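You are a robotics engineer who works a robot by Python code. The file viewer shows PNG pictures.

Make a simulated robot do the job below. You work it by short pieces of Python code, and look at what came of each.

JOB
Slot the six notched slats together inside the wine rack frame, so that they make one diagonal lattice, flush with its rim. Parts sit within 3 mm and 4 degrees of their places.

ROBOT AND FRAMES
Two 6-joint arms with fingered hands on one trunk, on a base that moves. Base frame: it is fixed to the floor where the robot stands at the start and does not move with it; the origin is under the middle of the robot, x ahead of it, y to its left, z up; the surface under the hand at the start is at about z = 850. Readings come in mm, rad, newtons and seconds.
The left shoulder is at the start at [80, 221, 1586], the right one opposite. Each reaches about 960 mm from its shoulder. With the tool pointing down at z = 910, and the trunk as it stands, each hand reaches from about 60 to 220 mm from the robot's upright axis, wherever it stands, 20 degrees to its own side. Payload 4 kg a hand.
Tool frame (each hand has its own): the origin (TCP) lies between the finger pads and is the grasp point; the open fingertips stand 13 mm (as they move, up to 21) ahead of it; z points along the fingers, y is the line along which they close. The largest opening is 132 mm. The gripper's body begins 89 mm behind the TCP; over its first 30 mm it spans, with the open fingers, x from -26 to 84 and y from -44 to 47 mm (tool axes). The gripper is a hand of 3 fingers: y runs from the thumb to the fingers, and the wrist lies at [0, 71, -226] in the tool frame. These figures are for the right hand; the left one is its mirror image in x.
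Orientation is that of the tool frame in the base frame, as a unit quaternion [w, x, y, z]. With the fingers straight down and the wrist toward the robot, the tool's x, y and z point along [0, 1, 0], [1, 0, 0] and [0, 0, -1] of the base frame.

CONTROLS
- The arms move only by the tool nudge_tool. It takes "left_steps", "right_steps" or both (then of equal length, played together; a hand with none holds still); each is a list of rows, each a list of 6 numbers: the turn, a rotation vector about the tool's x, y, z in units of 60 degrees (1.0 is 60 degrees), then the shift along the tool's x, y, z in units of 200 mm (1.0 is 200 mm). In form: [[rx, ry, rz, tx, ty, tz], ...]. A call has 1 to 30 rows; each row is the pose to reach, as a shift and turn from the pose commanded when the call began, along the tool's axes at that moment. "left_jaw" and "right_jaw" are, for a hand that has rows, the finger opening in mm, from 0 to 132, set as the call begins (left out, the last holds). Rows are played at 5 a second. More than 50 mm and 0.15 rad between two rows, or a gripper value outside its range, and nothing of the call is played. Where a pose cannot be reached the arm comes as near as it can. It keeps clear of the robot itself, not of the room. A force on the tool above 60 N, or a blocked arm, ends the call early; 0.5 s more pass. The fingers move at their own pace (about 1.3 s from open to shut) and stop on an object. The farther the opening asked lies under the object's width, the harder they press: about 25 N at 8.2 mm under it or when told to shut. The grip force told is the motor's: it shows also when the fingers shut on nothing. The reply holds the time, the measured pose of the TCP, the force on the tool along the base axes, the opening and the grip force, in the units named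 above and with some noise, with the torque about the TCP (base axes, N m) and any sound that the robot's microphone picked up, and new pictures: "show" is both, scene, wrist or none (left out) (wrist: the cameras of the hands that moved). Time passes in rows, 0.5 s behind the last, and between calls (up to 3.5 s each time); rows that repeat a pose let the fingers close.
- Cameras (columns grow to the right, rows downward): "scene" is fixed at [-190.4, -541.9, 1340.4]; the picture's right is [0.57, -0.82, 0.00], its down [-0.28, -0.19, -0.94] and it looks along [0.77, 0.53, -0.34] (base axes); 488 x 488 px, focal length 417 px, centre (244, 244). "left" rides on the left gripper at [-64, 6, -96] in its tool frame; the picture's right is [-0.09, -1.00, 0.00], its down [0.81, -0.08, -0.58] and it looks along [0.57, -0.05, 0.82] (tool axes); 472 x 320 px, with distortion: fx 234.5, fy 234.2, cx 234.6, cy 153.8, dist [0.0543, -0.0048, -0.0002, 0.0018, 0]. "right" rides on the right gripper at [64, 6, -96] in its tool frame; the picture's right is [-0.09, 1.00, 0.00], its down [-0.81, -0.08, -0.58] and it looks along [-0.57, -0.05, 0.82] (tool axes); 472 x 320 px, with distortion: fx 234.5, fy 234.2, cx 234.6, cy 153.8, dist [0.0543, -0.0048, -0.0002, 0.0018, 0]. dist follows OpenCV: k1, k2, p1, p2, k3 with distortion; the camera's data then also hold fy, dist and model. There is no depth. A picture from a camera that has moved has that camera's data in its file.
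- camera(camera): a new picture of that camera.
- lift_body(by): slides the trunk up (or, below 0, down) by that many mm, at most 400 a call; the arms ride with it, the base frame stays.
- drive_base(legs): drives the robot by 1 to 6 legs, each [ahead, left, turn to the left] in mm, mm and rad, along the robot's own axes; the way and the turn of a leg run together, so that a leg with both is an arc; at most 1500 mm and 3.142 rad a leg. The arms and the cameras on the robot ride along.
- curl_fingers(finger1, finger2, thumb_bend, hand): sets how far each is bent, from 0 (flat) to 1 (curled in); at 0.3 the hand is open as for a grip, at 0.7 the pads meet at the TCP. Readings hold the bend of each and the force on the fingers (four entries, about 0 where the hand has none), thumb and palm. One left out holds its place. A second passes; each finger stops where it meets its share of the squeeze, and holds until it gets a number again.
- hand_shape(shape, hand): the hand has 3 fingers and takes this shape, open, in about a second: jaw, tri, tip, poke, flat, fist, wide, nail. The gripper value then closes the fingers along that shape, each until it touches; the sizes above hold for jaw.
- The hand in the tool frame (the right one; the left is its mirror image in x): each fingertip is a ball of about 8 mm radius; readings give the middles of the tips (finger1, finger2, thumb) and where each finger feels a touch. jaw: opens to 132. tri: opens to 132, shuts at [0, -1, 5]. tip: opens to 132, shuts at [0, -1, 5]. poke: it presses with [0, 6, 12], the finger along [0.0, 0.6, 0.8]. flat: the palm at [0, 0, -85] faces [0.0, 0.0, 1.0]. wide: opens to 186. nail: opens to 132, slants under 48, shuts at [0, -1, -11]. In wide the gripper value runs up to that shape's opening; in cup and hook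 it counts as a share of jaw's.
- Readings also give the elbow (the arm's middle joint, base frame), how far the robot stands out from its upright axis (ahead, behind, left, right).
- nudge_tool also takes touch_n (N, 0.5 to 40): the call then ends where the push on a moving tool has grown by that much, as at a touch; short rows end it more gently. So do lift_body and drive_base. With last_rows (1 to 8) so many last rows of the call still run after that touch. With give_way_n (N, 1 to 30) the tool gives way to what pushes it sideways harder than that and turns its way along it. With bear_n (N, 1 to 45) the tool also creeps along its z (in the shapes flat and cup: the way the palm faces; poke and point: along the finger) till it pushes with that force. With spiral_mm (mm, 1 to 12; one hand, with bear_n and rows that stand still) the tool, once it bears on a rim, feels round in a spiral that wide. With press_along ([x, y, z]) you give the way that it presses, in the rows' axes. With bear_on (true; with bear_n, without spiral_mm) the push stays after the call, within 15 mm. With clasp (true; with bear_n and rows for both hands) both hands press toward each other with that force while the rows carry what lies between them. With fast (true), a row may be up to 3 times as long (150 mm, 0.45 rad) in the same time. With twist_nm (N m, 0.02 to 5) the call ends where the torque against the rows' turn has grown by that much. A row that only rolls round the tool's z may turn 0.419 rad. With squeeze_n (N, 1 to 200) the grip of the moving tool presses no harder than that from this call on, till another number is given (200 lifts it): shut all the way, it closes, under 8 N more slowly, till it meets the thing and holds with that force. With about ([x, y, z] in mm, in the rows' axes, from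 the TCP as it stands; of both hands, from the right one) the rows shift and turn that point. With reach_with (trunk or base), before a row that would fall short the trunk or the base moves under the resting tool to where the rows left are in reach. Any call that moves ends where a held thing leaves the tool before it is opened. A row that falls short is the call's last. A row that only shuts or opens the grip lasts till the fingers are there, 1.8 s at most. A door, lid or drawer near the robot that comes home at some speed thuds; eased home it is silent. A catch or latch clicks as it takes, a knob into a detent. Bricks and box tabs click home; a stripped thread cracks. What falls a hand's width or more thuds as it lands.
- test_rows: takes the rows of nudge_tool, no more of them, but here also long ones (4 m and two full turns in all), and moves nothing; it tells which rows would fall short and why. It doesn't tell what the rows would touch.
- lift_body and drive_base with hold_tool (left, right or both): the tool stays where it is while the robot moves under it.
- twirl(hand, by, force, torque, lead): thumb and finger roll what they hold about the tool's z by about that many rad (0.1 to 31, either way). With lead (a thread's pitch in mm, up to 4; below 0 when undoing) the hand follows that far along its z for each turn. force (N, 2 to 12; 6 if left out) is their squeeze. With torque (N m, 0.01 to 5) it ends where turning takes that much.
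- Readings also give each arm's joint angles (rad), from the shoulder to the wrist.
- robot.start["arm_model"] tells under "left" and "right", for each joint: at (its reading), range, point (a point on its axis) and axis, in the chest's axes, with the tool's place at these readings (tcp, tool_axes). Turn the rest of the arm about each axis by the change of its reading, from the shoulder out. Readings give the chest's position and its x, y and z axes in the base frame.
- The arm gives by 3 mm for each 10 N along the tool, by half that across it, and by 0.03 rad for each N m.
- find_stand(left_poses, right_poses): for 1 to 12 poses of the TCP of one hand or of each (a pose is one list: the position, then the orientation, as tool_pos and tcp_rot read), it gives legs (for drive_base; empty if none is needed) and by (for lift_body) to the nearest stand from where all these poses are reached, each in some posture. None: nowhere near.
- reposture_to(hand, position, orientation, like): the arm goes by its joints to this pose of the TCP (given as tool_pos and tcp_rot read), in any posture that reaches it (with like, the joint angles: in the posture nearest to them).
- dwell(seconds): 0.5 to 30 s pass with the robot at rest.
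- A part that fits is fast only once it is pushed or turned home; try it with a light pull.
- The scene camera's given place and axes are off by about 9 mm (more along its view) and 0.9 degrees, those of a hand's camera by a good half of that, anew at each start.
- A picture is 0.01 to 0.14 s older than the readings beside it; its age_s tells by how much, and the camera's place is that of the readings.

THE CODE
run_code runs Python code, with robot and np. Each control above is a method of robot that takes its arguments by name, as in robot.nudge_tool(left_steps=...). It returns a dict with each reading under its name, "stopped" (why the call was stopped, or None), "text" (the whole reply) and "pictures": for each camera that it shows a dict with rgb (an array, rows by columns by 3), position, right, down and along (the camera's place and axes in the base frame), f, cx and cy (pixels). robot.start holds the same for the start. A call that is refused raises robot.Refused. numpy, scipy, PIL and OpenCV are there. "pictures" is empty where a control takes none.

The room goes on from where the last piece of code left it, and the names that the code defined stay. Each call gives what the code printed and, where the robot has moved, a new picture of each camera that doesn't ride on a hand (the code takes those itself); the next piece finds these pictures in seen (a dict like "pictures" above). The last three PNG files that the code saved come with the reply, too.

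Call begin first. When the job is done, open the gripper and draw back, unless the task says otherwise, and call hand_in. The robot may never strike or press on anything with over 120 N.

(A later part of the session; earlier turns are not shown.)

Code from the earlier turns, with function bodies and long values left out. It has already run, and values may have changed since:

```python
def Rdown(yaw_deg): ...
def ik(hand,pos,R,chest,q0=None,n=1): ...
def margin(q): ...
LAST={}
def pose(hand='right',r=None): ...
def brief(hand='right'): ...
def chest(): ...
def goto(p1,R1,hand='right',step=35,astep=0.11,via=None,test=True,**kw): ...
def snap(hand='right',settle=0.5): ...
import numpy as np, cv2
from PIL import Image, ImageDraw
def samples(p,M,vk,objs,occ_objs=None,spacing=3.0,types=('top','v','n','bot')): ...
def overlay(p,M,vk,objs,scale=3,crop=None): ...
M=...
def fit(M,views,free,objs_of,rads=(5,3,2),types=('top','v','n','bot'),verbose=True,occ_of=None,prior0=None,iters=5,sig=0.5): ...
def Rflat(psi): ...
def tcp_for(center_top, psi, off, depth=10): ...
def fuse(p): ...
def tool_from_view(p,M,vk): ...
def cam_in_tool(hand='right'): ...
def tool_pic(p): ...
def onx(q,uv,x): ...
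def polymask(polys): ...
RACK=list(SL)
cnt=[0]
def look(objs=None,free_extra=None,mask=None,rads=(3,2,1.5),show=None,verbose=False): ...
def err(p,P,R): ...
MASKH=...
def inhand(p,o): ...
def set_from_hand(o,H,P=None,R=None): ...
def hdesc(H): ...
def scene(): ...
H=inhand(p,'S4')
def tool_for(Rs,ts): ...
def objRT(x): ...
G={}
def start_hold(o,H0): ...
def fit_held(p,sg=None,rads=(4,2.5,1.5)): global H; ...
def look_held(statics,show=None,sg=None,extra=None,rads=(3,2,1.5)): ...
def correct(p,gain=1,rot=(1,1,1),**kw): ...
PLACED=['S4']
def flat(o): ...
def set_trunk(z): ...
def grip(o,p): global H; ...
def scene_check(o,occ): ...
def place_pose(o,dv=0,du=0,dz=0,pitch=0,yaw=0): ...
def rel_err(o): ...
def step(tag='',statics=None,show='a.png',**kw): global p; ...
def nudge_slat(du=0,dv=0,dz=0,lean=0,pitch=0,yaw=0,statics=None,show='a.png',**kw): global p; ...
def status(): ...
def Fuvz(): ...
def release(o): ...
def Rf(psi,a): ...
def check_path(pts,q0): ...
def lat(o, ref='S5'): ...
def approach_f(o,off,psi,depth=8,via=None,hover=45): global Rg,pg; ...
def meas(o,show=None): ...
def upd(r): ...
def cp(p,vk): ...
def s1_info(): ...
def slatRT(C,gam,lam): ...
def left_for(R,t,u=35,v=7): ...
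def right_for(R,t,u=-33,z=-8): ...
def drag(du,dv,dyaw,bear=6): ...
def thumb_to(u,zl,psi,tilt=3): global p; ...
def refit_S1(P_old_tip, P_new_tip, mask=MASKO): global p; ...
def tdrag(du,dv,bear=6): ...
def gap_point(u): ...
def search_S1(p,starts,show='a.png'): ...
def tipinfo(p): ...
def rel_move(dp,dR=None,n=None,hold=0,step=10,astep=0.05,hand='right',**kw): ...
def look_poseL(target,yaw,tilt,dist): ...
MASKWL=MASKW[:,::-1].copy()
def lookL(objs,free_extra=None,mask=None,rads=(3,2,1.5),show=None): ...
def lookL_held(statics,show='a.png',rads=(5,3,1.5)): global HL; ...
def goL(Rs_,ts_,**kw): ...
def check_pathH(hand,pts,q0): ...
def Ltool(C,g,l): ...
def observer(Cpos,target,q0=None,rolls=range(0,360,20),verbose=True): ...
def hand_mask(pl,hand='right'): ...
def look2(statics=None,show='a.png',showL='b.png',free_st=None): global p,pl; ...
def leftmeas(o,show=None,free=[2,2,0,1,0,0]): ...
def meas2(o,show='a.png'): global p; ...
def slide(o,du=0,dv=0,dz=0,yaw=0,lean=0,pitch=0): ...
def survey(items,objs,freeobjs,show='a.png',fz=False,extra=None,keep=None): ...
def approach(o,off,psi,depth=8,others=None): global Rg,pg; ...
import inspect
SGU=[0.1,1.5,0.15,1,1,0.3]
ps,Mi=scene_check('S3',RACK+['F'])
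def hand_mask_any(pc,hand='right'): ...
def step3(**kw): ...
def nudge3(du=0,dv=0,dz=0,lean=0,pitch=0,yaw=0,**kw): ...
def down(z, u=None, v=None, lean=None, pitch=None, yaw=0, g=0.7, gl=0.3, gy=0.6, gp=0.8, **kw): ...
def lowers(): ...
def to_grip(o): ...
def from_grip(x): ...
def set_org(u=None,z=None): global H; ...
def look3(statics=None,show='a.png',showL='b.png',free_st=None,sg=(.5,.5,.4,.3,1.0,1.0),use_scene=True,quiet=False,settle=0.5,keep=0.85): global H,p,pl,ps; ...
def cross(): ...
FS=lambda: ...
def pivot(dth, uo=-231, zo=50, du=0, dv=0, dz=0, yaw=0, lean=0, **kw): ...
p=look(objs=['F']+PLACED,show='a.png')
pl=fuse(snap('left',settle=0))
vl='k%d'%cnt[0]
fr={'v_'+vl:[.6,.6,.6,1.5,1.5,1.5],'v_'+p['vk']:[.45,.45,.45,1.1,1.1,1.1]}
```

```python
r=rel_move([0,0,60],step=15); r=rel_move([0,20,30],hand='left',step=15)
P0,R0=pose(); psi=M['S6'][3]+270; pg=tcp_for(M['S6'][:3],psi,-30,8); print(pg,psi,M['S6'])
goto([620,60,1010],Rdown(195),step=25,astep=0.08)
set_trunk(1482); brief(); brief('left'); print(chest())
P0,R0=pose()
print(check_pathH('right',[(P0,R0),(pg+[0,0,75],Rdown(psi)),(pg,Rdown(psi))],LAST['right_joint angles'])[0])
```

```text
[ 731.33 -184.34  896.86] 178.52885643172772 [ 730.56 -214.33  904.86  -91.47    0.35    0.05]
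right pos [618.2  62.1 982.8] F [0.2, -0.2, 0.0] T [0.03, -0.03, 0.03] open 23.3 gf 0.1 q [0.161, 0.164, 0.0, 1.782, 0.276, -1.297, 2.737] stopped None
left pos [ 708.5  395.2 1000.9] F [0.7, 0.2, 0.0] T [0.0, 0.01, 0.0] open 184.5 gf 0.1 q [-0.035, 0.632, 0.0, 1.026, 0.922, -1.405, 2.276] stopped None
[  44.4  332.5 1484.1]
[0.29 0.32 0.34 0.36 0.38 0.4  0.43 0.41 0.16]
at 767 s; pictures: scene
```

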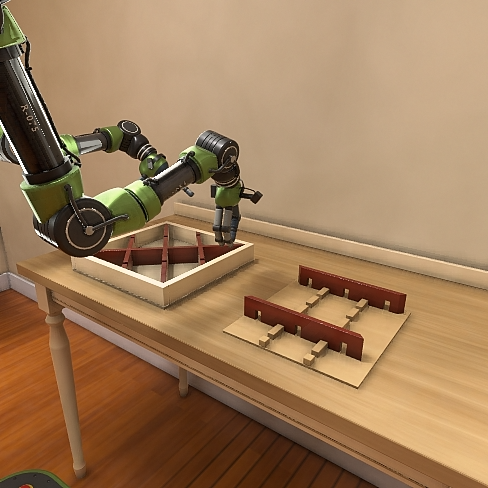

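```python
print(LAST['right_elbow'],LAST['left_elbow'])
set_trunk(1469); print(chest())
P0,R0=pose()
print(check_pathH('right',[(P0,R0),(pg+[0,0,75],Rdown(psi)),(pg,Rdown(psi))],LAST['right_joint angles'])[0])
p=approach('S6',-30,psi)
```

```text
[218.5, 94.8, 1116.1] [372.1, 544.7, 1200.6]
[  45.1  332.9 1470.3]
[0.3  0.32 0.34 0.36 0.38 0.39 0.42 0.47 0.28]
err [ -0.13  -0.66 -28.42] [-5.4   3.72 -3.96] dv [-0.37 -0.11 -0.04 -0.14 -0.06  0.03] [ 731.14 -214.3   904.86  -91.32]
err [  0.2   -0.71 -21.99] [ 2.09 -0.03  2.47] dv [ 0.19  0.12  0.06  0.25 -0.22 -0.12] [ 730.68 -214.6   904.86  -91.27]
err [  0.15   0.12 -23.41] [1.02 0.42 2.16] dv [-0.03 -0.06 -0.09 -0.07  0.2  -0.03] [ 730.76 -214.46  904.86  -91.25]
err [0.79 0.33 0.07] [1.89 1.   1.72] dv [-0.07 -0.11 -0.47 -0.48  0.09  0.03] [ 730.93 -214.19  904.86  -91.26]
err [-0.57  0.73  0.29] [0.89 1.19 2.73] [ 730.93 -214.19  904.86  -91.26    0.35    0.05]
right pos [ 732.2 -185.1  896.5] F [0.2, -0.1, -0.1] T [0.03, -0.03, 0.01] open 23.3 gf 0.0 q [0.501, 0.738, 0.0, 0.674, 0.414, -0.81, 2.475] stopped None
at 781 s; pictures: scene, b.png
```

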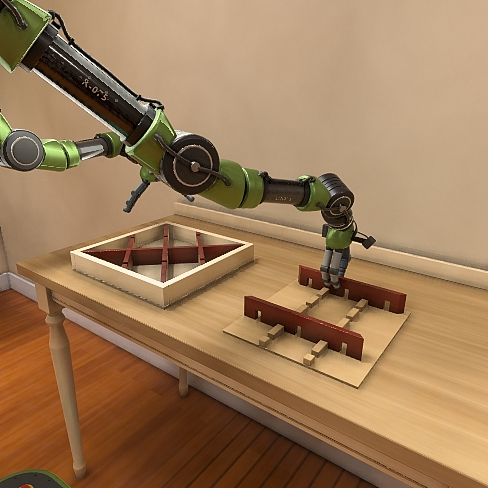

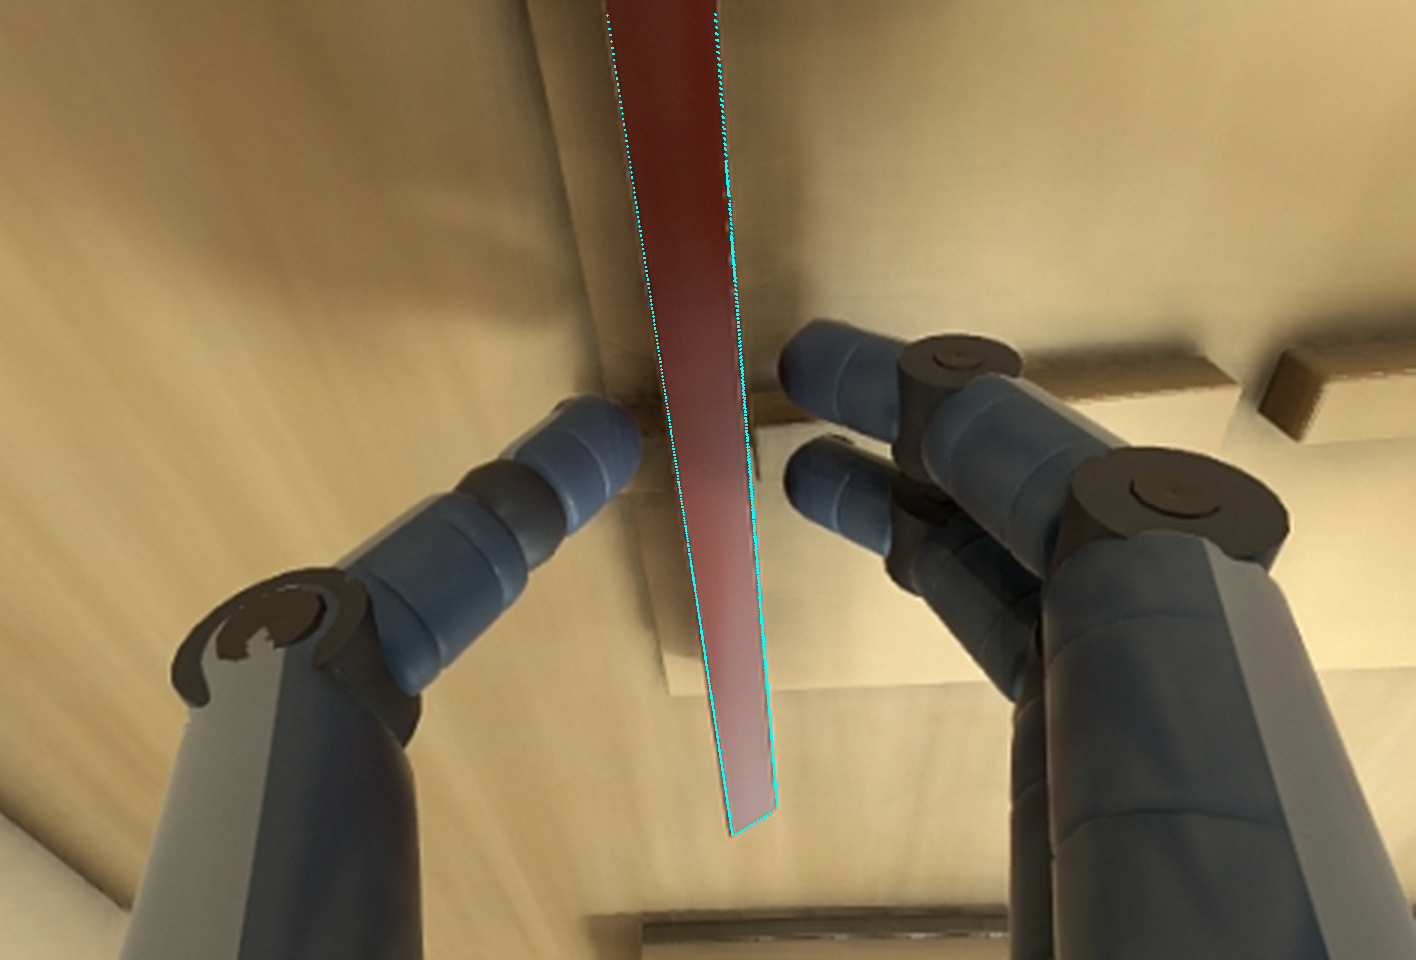

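```python
def grip(o,p,jaw=0):
    global H
    H=inhand(p,o); start_hold(o,H); print('before',G['x'])
    r=upd(robot.nudge_tool(right_steps=[[0]*6]*5,right_jaw=jaw)); brief(); print(LAST.get('right_touch'),LAST['right_finger forces'])
    if o in RACK: RACK.remove(o)
grip('S6',p,jaw=1.5)
p=look_held(RACK,show='a.png',sg=[0.3,1.5,0.15,1,0.3,0.3]); brief()
for d in ([0,0,8],[0,0,20],[0,0,30],[0,0,25]):
    r=rel_move(d,n=5,touch_n=4); print(r['stopped']); brief()
    p=look_held(RACK,show='b.png',sg=SGU); print(M['S6'])
    if r['stopped']: break
ps,Mi=scene_check('S6',RACK)
Image.fromarray(overlay(ps,M,'s1',['S6']+RACK,3)).save('a.png')
```

```text
before [  0.01   0.93   3.5   -0.37   0.28  -0.1  -29.26   0.   -11.82   0.  ]
right pos [ 732.8 -184.9  897.6] F [0.0, 0.0, -0.2] T [0.06, 0.01, -0.01] open 7.5 gf 24.9 q [0.501, 0.737, 0.0, 0.681, 0.414, -0.815, 2.477] stopped None
[[12.3, 7.2, 4.9], [-12.5, 8.6, 4.8], [-0.1, -4.0, 4.0]] [12.5, 12.6, 0.1, 0.0, 24.6, 0.0]
Traceback (most recent call last):
  File "code126", line 7, in <module>
    p=look_held(RACK,show='a.png',sg=[0.3,1.5,0.15,1,0.3,0.3]); brief()
  File "code24", line 26, in look_held
    p['SD'],p['det']=fit(M,{vk:p},fr,lambda k:statics,rads=rads,verbose=False,occ_of=lambda k:[o])
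                     ~~~^^^^^^^^^^^^^^^^^^^^^^^^^^^^^^^^^^^^^^^^^^^^^^^^^^^^^^^^^^^^^^^^^^^^^^^^^^
ValueError: need at least one array to concatenate
at 784 s; pictures: scene
```

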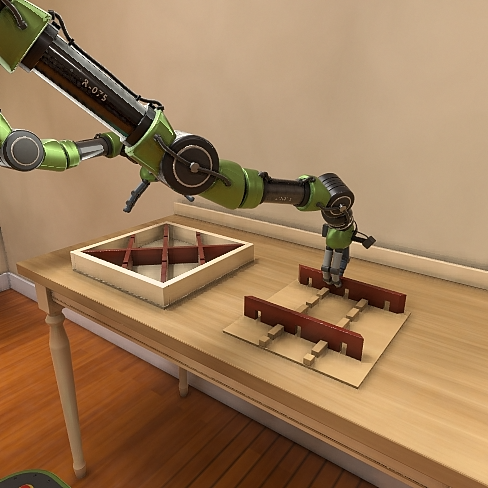

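```python
def look_free(show=None,sg=None):
    o=G['o']; p=fuse(snap()); p['mask']=MASKH; fit_held(p,sg or SGU)
    p['vk']=None; p['P'],p['R']=tool_from_view(p,M,None); set_from_hand(o,H,p['P'],p['R'])
    if show: Image.fromarray(overlay(p,M,None,[o],3)).save(show)
    print('held',G['x'][:6],'res %.2f'%G['res'],M[o]); return p
p=look_free('a.png',sg=[0.3,1.5,0.15,1,0.3,0.3])
for d in ([0,0,8],[0,0,20],[0,0,30],[0,0,25]):
    r=rel_move(d,n=5,touch_n=4); print(r['stopped']); brief()
    p=look_free('b.png')
    if r['stopped']: break
ps,Mi=scene_check('S6',RACK)
Image.fromarray(overlay(ps,M,'s1',['S6']+RACK,3)).save('a.png')
```

```text
held [ 0.05  2.78  3.52 -0.15  0.29 -1.59] res 0.27 [ 729.42 -213.99  904.94  -91.38    0.25    1.61]
None
right pos [ 732.8 -185.   905.9] F [-0.7, -0.1, -0.8] T [0.04, 0.03, 0.01] open 7.6 gf 25.1 q [0.501, 0.728, 0.0, 0.721, 0.401, -0.845, 2.494] stopped None
held [ 0.01  2.15  3.53 -0.17  0.05 -2.04] res 0.19 [ 729.41 -214.41  912.78  -91.36   -0.03    2.02]
None
right pos [ 731.6 -183.7  925.8] F [0.4, -0.3, -0.5] T [0.06, -0.01, -0.01] open 7.5 gf 25.0 q [0.503, 0.703, 0.0, 0.824, 0.377, -0.918, 2.532] stopped None
held [ 0.02  2.2   3.56  0.05 -0.02 -2.2 ] res 0.18 [ 728.17 -213.82  932.53  -91.61   -0.1     2.24]
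None
right pos [ 732.1 -185.2  955.9] F [-0.6, 0.4, -1.8] T [0.03, 0.01, -0.04] open 7.5 gf 24.8 q [0.501, 0.689, 0.0, 0.937, 0.353, -1.011, 2.576] stopped None
held [ 0.02  2.14  3.55  0.08  0.1  -2.  ] res 0.15 [ 728.65 -215.22  963.24  -91.65    0.1     1.94]
None
right pos [ 732.6 -184.6  981.6] F [-0.1, -0.8, -1.1] T [0.08, 0.01, -0.02] open 7.5 gf 24.7 q [0.501, 0.688, 0.0, 1.012, 0.337, -1.08, 2.606] stopped None
held [ 0.01  1.83  3.52 -0.11  0.29 -1.79] res 0.14 [ 729.87 -214.4   988.66  -91.45    0.33    1.78]
scene [ 729.87 -214.4   988.66  -91.45    0.33    1.78] [ 729.88 -214.4   990.96  -91.45    0.34    0.93] [0.1  0.1  0.45 0.05 0.1  0.3 ]
at 793 s; pictures: scene, b.png, a.png
```

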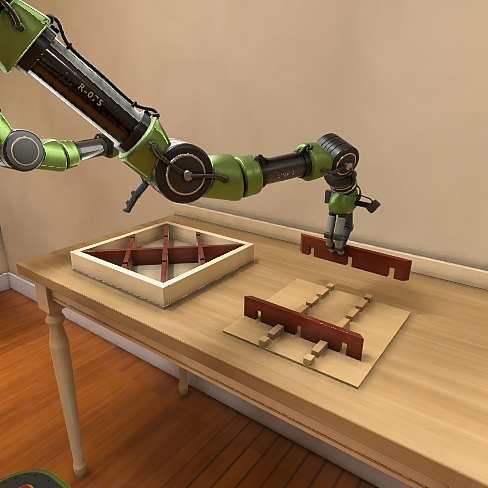

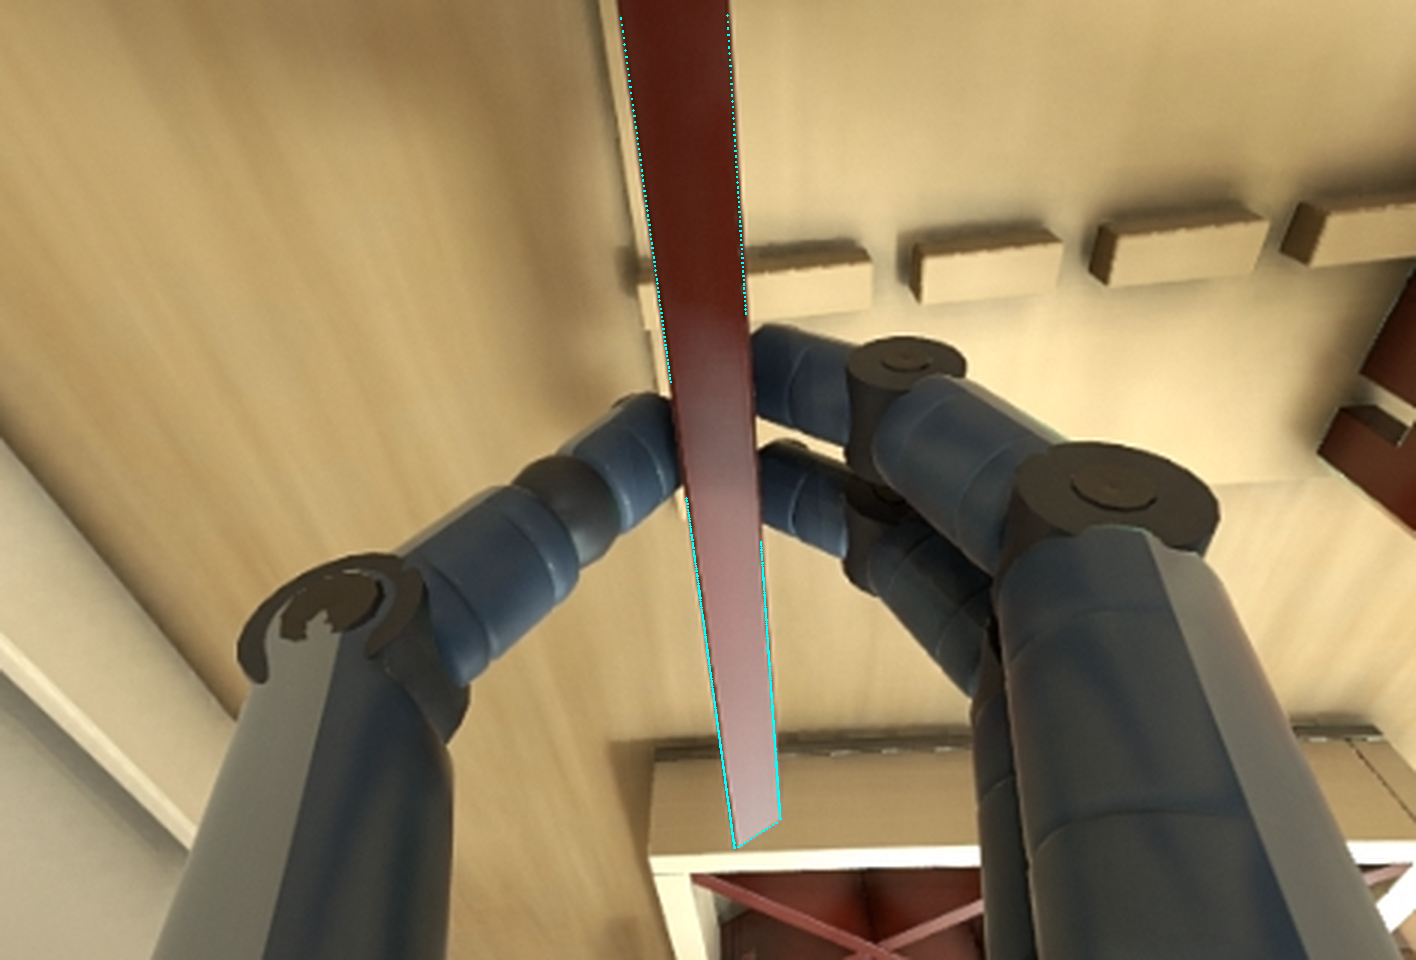

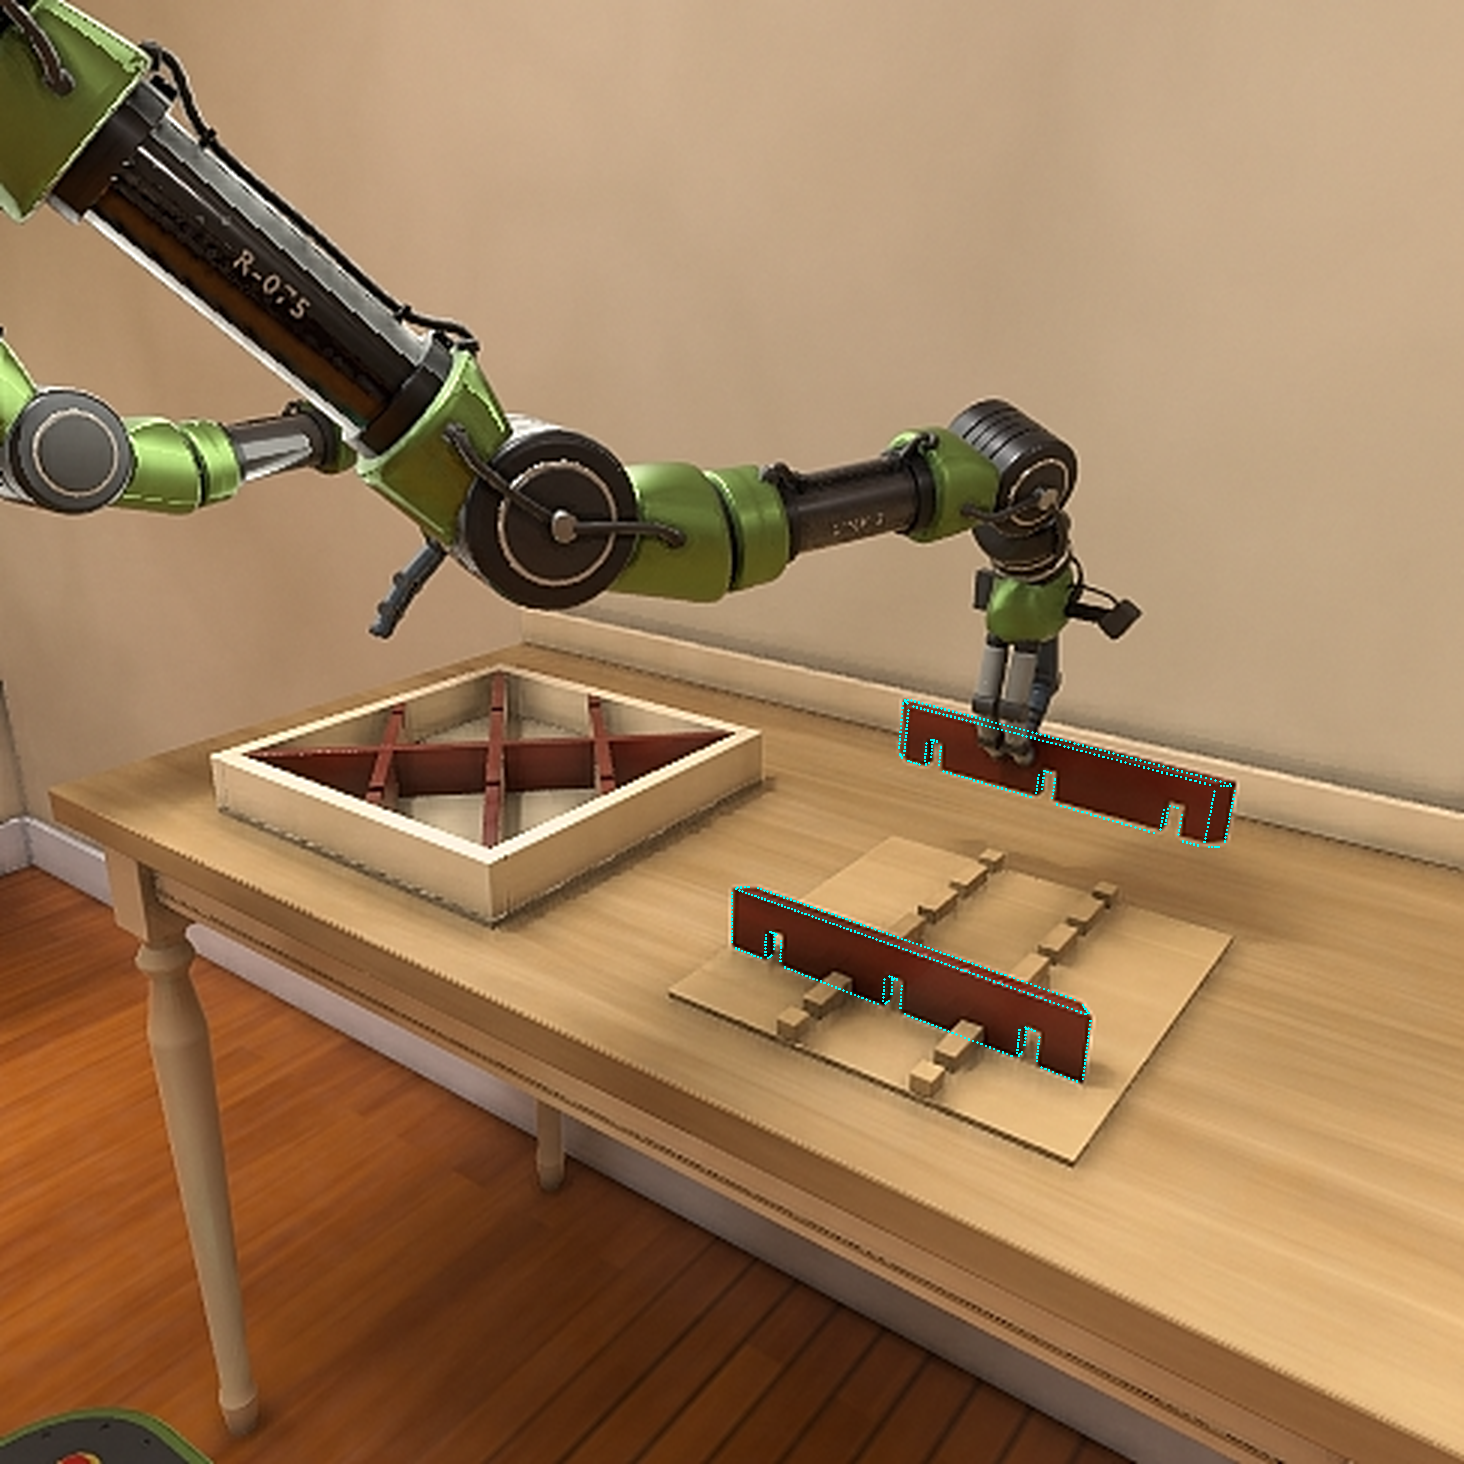

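```python
for cz in (1470,1510,1540):
    c=chest().copy(); c[2]=cz
    for dz in (90,25,0):
        Pq,Rq=tool_for(*place_pose('S6',dz=dz)); e,q=ik('right',Pq,Rq,c,q0=LAST['right_joint angles']); print(cz,dz,Pq,round(e,2),round(margin(q),2),q)
Rs,ts=place_pose('S6'); print(ts)
ob=observer((700,372,1052),(546,220,925),rolls=(170,180,190,200,210))
```

```text
1470 90 [527.08 242.46 988.01] 0.0 0.24 [-0.25  0.    0.    2.03  0.3  -1.4   2.67]
1470 25 [527.06 242.37 923.01] 0.0 0.38 [-0.25 -0.04  0.    1.88  0.31 -1.22  2.61]
1470 0 [527.06 242.33 898.01] 0.0 0.41 [-0.25 -0.05  0.    1.82  0.32 -1.15  2.59]
1510 90 [527.08 242.46 988.01] 0.0 0.32 [-0.25 -0.03  0.    1.94  0.3  -1.29  2.64]
1510 25 [527.06 242.37 923.01] 0.0 0.43 [-0.25 -0.05  0.    1.78  0.33 -1.11  2.57]
1510 0 [527.06 242.33 898.01] 0.0 0.46 [-0.25 -0.05  0.    1.7   0.34 -1.04  2.55]
1540 90 [527.08 242.46 988.01] 0.0 0.39 [-0.25 -0.05  0.    1.87  0.31 -1.21  2.61]
1540 25 [527.06 242.37 923.01] 0.0 0.46 [-0.25 -0.05  0.    1.69  0.34 -1.03  2.54]
1540 0 [527.06 242.33 898.01] 0.0 0.49 [-0.25 -0.05  0.    1.61  0.36 -0.96  2.51]
[545.97 219.79 906.35]
170 0.18 [630.3  303.58 990.84] tips [710.64 225.78 982.9 ] [ 553.64  383.6  1007.8 ] wrist [ 663.65  404.07 1202.74] [-0.26  0.52  0.    1.27  0.6  -1.42  2.82]
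180 0.33 [630.71 303.16 990.84] tips [703.8  218.63 999.75] [560.56 390.61 991.03] wrist [ 651.84  423.53 1193.78] [-0.24  0.47  0.    1.33  0.73 -1.39  2.67]
190 0.5 [631.07 302.72 990.93] tips [ 694.67  213.97 1016.39] [569.74 395.12 974.5 ] wrist [ 642.88  442.76 1181.63] [-0.2   0.43  0.    1.36  0.87 -1.36  2.5 ]
200 0.66 [631.38 302.26 991.1 ] tips [ 683.52  211.97 1032.31] [580.93 396.99 958.7 ] wrist [ 637.01  461.2  1166.67] [-0.17  0.4   0.    1.36  1.02 -1.35  2.31]
210 0.64 [631.62 301.8  991.36] tips [ 670.68  212.68 1047.04] [593.77 396.16 944.12] wrist [ 634.43  478.28 1149.36] [-0.14  0.38  0.    1.34  1.17 -1.37  2.12]
at 793 s; pictures: none, as the robot has not moved
```

```python
set_trunk(1500); brief(); brief('left')
P0,R0=pose('right')
Pt,Rtg=tool_for(*place_pose('S6',dz=92))
print(check_pathH('right',[(P0,R0),(Pt,Rtg)],LAST['right_joint angles'])[0])
r=goto(Pt,Rtg,step=17,astep=0.035); brief()
p=look_held(['F']+PLACED,show='a.png',sg=SGU); status()
ob=observer((700,372,1052),(546,220,925),rolls=(190,))[0]
r=goto(ob[2],ob[3],hand='left',step=18,astep=0.06); brief('left'); brief()
look3(keep=0.3); look3(keep=0.5);
```

```text
right pos [ 731.3 -184.3 1011.5] F [-0.6, 0.0, -1.0] T [0.01, -0.03, 0.03] open 7.5 gf 24.8 q [0.501, 0.689, 0.0, 1.014, 0.337, -1.082, 2.608] stopped None
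left pos [ 708.4  395.  1016.6] F [-1.1, 1.4, 0.5] T [0.01, -0.05, 0.03] open 184.5 gf 0.0 q [-0.035, 0.628, 0.0, 1.035, 0.92, -1.407, 2.279] stopped None
[0.4  0.41 0.42 0.43 0.43 0.44 0.43 0.43 0.38 0.34 0.31 0.29]
right pos [527.7 242.  990.4] F [-1.2, 0.2, -0.8] T [0.05, 0.0, -0.01] open 7.3 gf 25.0 q [-0.244, -0.024, 0.0, 1.988, 0.305, -1.337, 2.642] stopped None
t=802 held [ 0.    0.8   3.47 -0.01 -0.25 -1.92] t,w [11.95 13.52] res 0.10 dv [-0.08  0.03 -0.52  0.49 -0.12 -0.3 ]
   err(u,v,z,lean,pitch,yaw) [ 0.09  0.28 91.81 -0.45  0.31 -0.14] F_uvz [-0.11  0.22 -1.  ] T_uvz [-0.01  0.05  0.02]
190 0.57 [631.07 302.72 990.93] tips [ 694.67  213.97 1016.39] [569.74 395.12 974.5 ] wrist [ 642.88  442.76 1181.63] [-0.21  0.43  0.    1.27  0.88 -1.3   2.43]
left pos [631.7 304.3 992.4] F [-0.2, 0.2, -0.5] T [-0.01, -0.02, 0.01] open 184.5 gf 0.1 q [-0.211, 0.424, 0.0, 1.293, 0.878, -1.309, 2.442] stopped None
right pos [527.6 241.7 990.3] F [-0.7, -0.8, -0.7] T [0.04, 0.02, 0.02] open 7.3 gf 25.0 q [-0.244, -0.024, 0.0, 1.986, 0.307, -1.335, 2.642] stopped None
t=804 held [ 0.67 -0.24 -0.21 -1.8 ] org [-29.09 -11.78] open 7.3
   err(u,v,z,lean,pitch,yaw) [ 0.17  0.5  91.97 -0.42  0.19  0.09] F_uvz [-0.21 -0.22 -1.01] T_uvz [-0.02  0.02  0.01]
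t=805 held [ 0.67 -0.23 -0.19 -1.76] org [-29.05 -11.81] open 7.3
   err(u,v,z,lean,pitch,yaw) [ 0.12  0.47 91.9  -0.41  0.18  0.09] F_uvz [-0.69  0.42 -1.02] T_uvz [-0.    0.04  0.02]
at 805 s; pictures: scene, a.png, b.png
```

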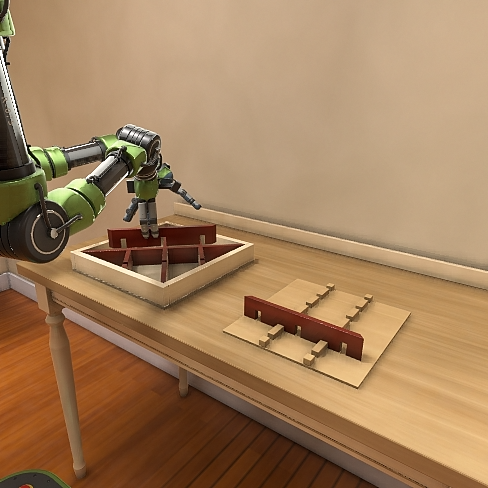

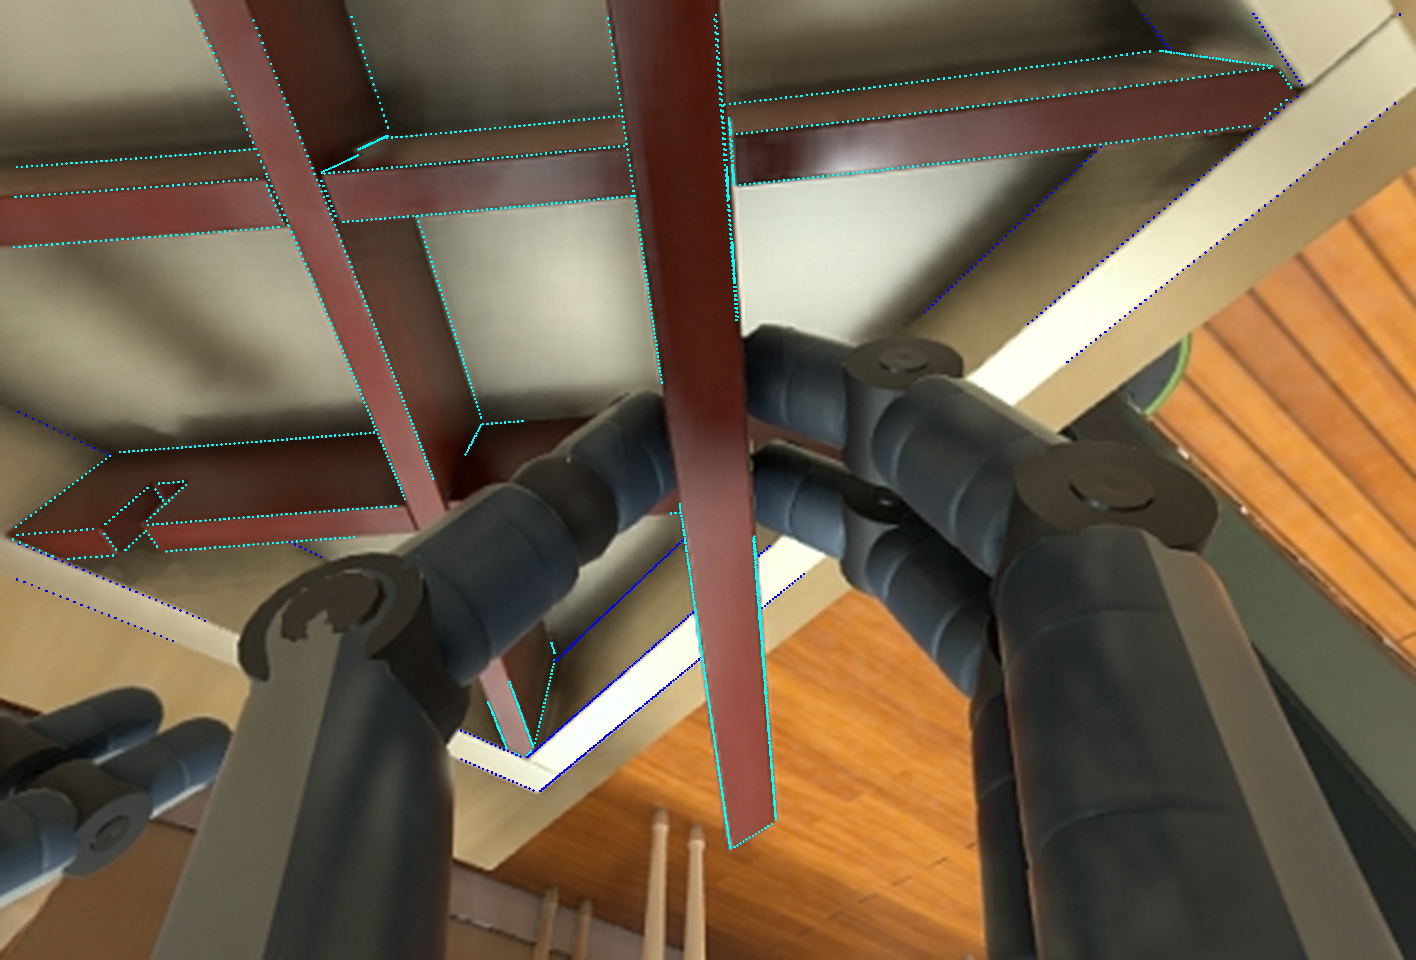

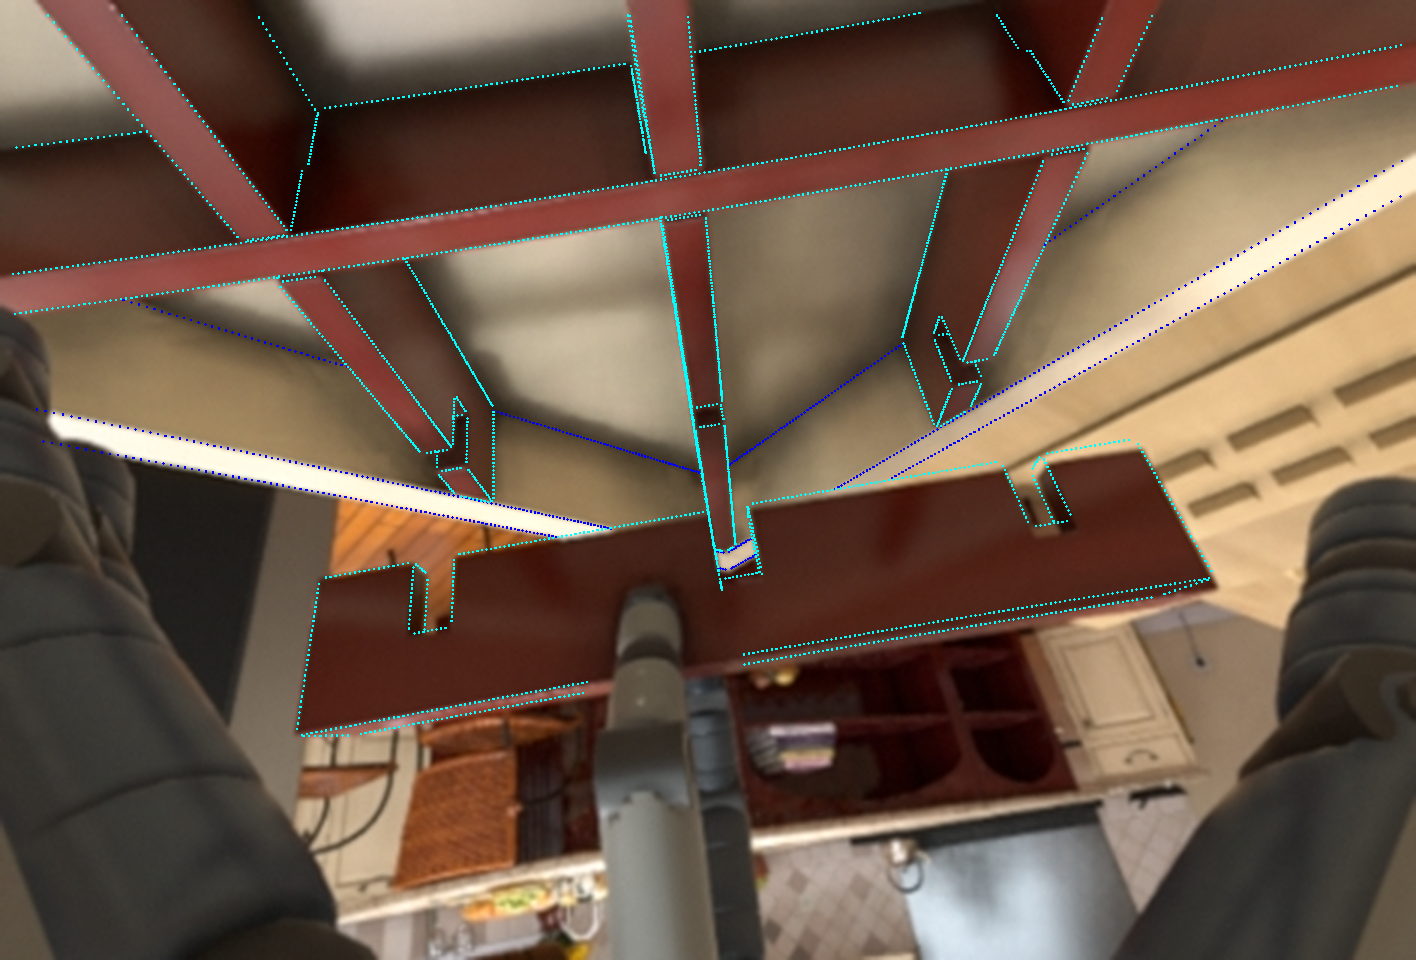

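```python
from scipy.ndimage import map_coordinates, gaussian_filter
def edge_score(pc,MM,vk,o,occ):
    S=[a for a in samples(pc,MM,vk,[o],occ_objs=occ,spacing=3) if a[0]==o]
    if not S: return 0
    uv=np.array([a[4] for a in S]); nn=np.array([a[5] for a in S])
    if 'sm' not in pc: pc['sm']=[gaussian_filter(pc['rgb'][...,c].astype(float),0.5) for c in range(3)]
    g=np.sqrt(sum((map_coordinates(im,(uv+nn*.7).T[::-1],order=1)-map_coordinates(im,(uv-nn*.7).T[::-1],order=1))**2 for im in pc['sm']))
    return np.minimum(g,60).mean()
def coarse_pitch(pc,vk,o,occ,rng=2.0):
    x=M[o].copy(); ds=np.arange(-rng,rng+.01,0.25); sc=[]
    for d in ds:
        M[o]=x.copy(); M[o][5]+=d; sc.append(edge_score(pc,M,vk,o,occ))
    M[o]=x; M[o][5]+=ds[int(np.argmax(sc))]; return ds[int(np.argmax(sc))]
src=inspect.getsource(look3)
src=src.replace("    fit(M,{k:v for k,v in vs.items() if k!=vr},{o:[.02,.02,.1,.02,.05,1.5]},lambda k:[o],rads=(5,3)","    coarse_pitch(pl,vl,o,statics)\n    fit(M,{k:v for k,v in vs.items() if k!=vr},{o:[.02,.02,.1,.02,.05,1.5]},lambda k:[o],rads=(2,)")
assert 'coarse_pitch' in src
exec(src)
look3(keep=0.3); look3(keep=0.3); look3(keep=0.5);
```

```text
t=806 held [ 0.87 -0.14 -0.29 -0.92] org [-28.84 -12.92] open 7.3
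   err(u,v,z,lean,pitch,yaw) [ 0.43  0.25 93.38 -0.52 -0.66  0.  ] F_uvz [-0.05  0.07 -1.03] T_uvz [-0.01  0.05 -0.01]
t=806 held [ 1.04 -0.02 -0.31 -0.95] org [-28.93 -12.98] open 7.3
   err(u,v,z,lean,pitch,yaw) [ 0.52  0.08 93.43 -0.55 -0.63 -0.1 ] F_uvz [ 0.1  -0.12 -0.82] T_uvz [-0.    0.04 -0.01]
t=806 held [ 0.94 -0.1  -0.39 -0.93] org [-28.87 -13.04] open 7.3
   err(u,v,z,lean,pitch,yaw) [ 0.46  0.15 93.49 -0.64 -0.65 -0.03] F_uvz [ 0.29  0.28 -0.98] T_uvz [0.02 0.04 0.01]
at 807 s; pictures: scene, a.png, b.png
```

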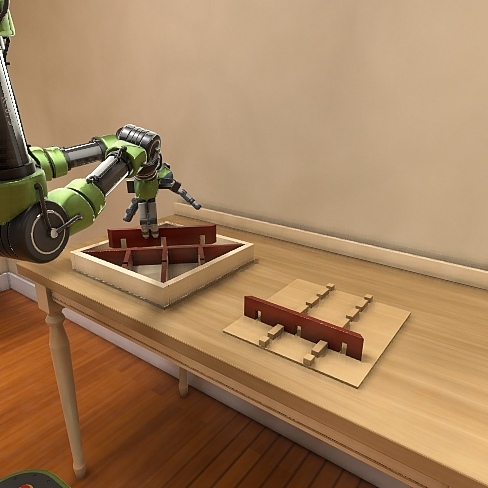

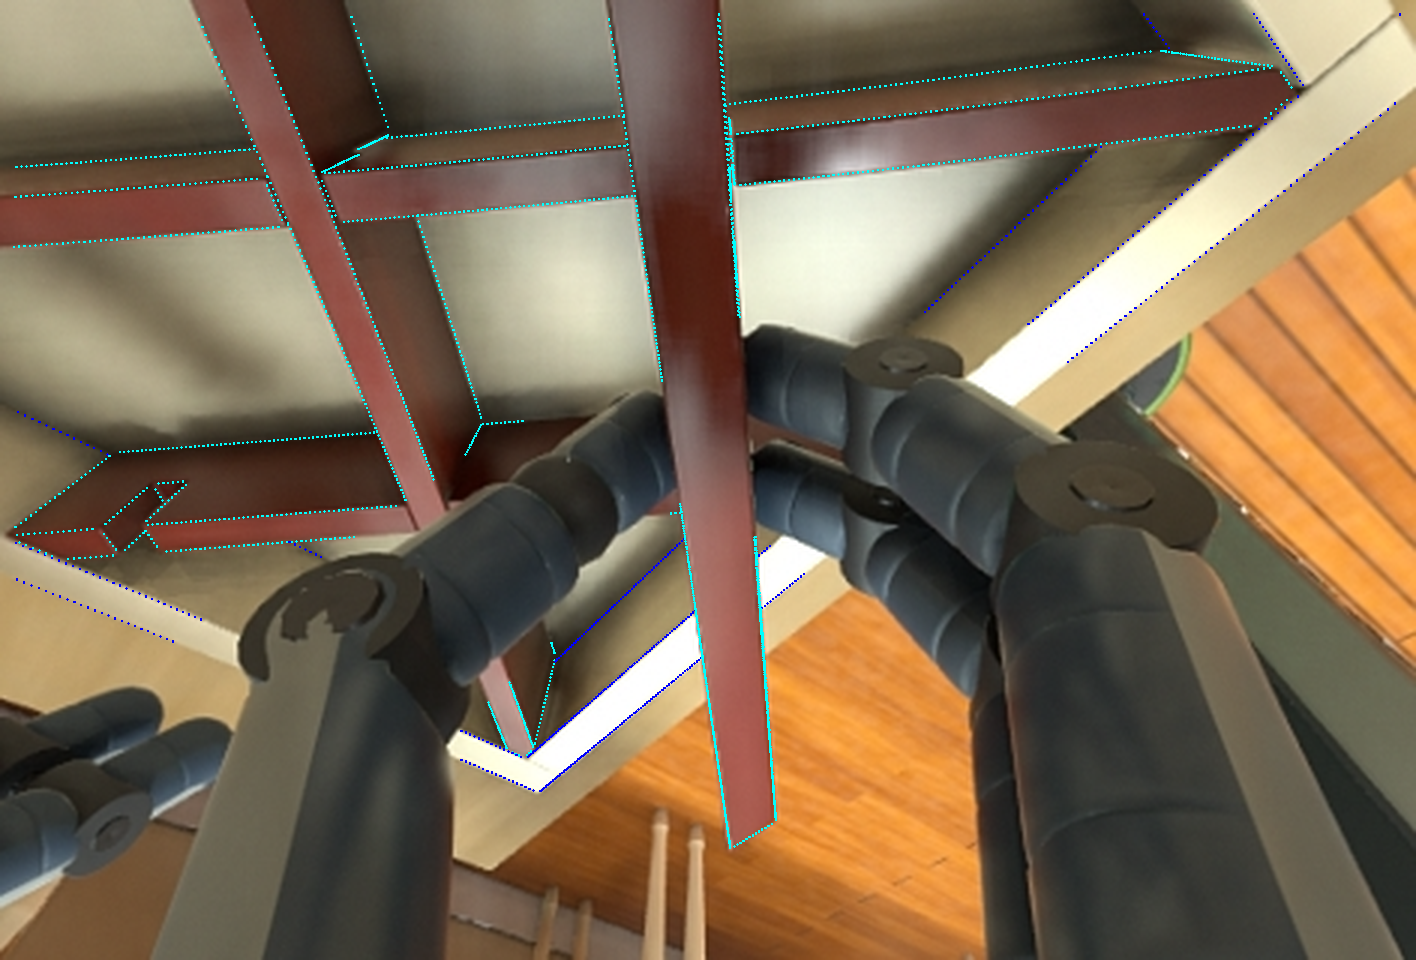

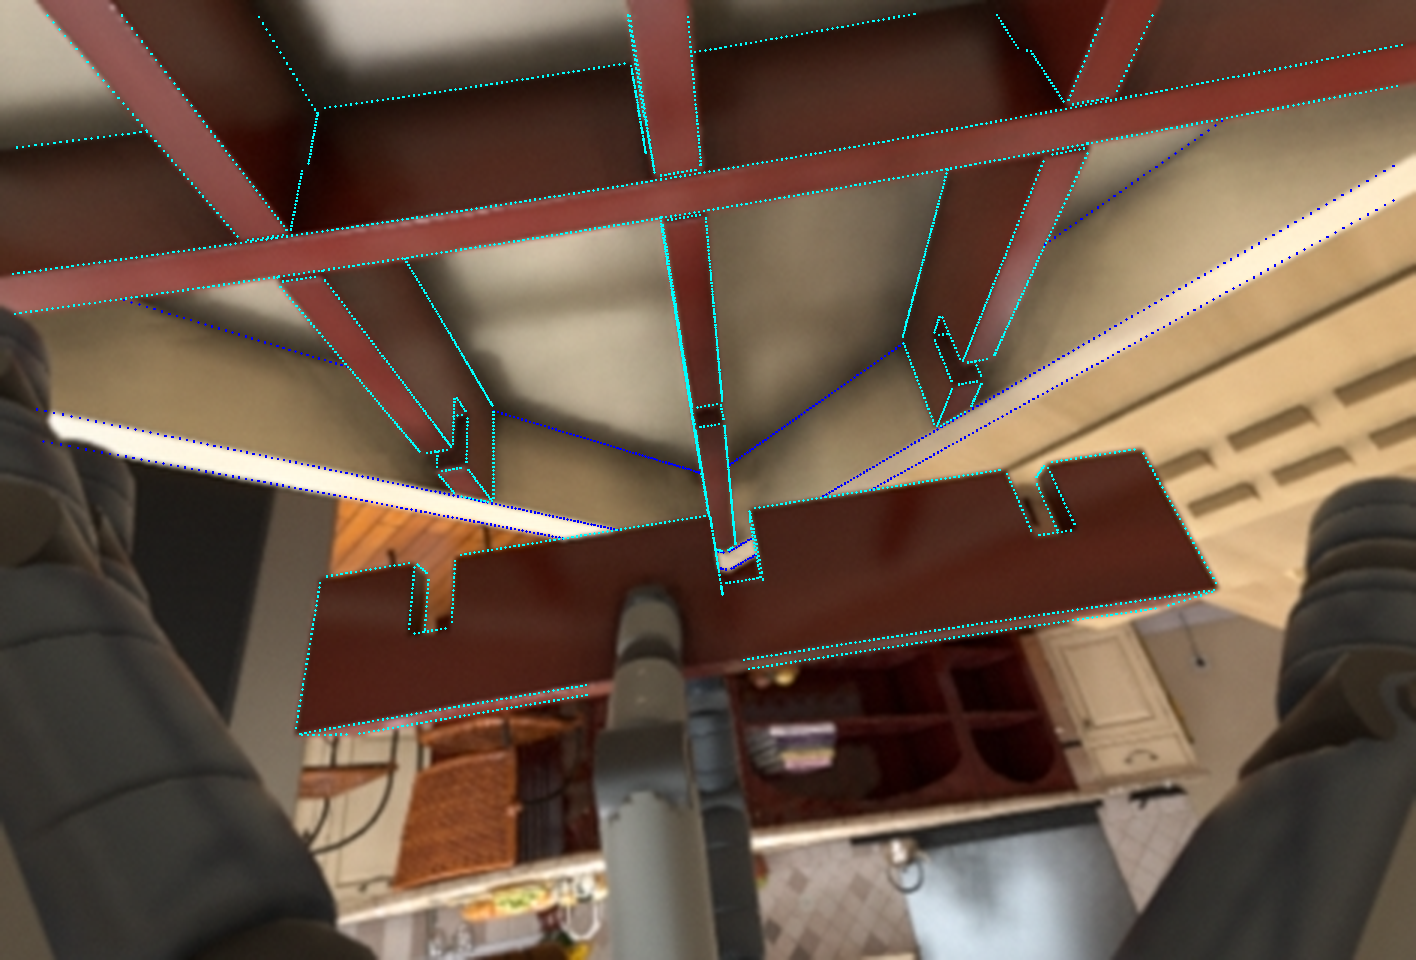

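```python
FS=lambda: {o:[.3,.3,0,.1,0,0] for o in PLACED}
def notches(o=None):
    # where the three lower notches are, in the place axes of the held slat (u offsets from nominal, v)
    o=o or G['o']; Rs,ts=place_pose(o); out=[]
    for l in ('S4','S5','S1'):
        R,t=objRT(M[l]); c=[Rs.T@(t+R[:,0]*a-ts) for a in(-100,0,100)]; c=min(c,key=lambda c:abs(c[1])); k=round(c[0]/100)*100
        out.append((k,c[0]-k,c[1]))
    out.sort(); print('      notches (at,du,dv):',np.round(out,2).tolist()); return np.array(out)
look3(free_st=FS()); N=notches()
for z in (75,63,57):
    N=notches(); st=down(z,(N[:,1].max()+N[:,1].min())/2,0.1,lean=0,pitch=None,yaw=0,g=0.8,gl=0.3,free_st=FS(),n=4)
    if st: break
cross()
```

```text
t=807 held [ 1.04 -0.01 -0.31 -0.97] org [-28.96 -13.03] open 7.3
   err(u,v,z,lean,pitch,yaw) [ 0.44  0.05 93.34 -0.56 -0.6  -0.11] F_uvz [ 0.07 -0.11 -1.12] T_uvz [-0.02  0.06  0.01]
      notches (at,du,dv): [[-100.0, -0.51, -0.52], [0.0, -0.79, -0.39], [100.0, -0.4, -0.95]]
      notches (at,du,dv): [[-100.0, -0.51, -0.52], [0.0, -0.79, -0.39], [100.0, -0.4, -0.95]]
t=809 held [ 0.82 -0.13 -0.27 -1.06] org [-29.05 -12.97] open 7.3
   err(u,v,z,lean,pitch,yaw) [ 0.51 -1.07 75.59 -0.49 -0.54 -0.01] F_uvz [ 0.07  0.12 -1.38] T_uvz [-0.02  0.04  0.01]
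      notches (at,du,dv): [[-100.0, -0.59, -0.4], [0.0, -0.76, -0.55], [100.0, -0.46, -1.04]]
t=810 held [ 0.93 -0.2  -0.43 -1.19] org [-29.05 -12.83] open 7.3
   err(u,v,z,lean,pitch,yaw) [-0.8   0.02 62.94 -0.66 -0.46  0.09] F_uvz [-0.24 -0.09 -1.01] T_uvz [-0.01 -0.01  0.01]
      notches (at,du,dv): [[-100.0, -0.51, -0.33], [0.0, -0.54, -0.44], [100.0, -0.47, -1.06]]
t=812 held [ 0.82 -0.25 -0.14 -1.16] org [-28.91 -12.76] open 7.3
   err(u,v,z,lean,pitch,yaw) [ 0.21 -0.02 57.45  0.12 -0.49  0.15] F_uvz [-0.03 -0.26 -0.96] T_uvz [-0.04  0.05  0.03]
      z at -end,-100,0,+100,+end: [56.3 56.6 57.5 58.3 58.6]
at 812 s; pictures: scene, a.png, b.png
```

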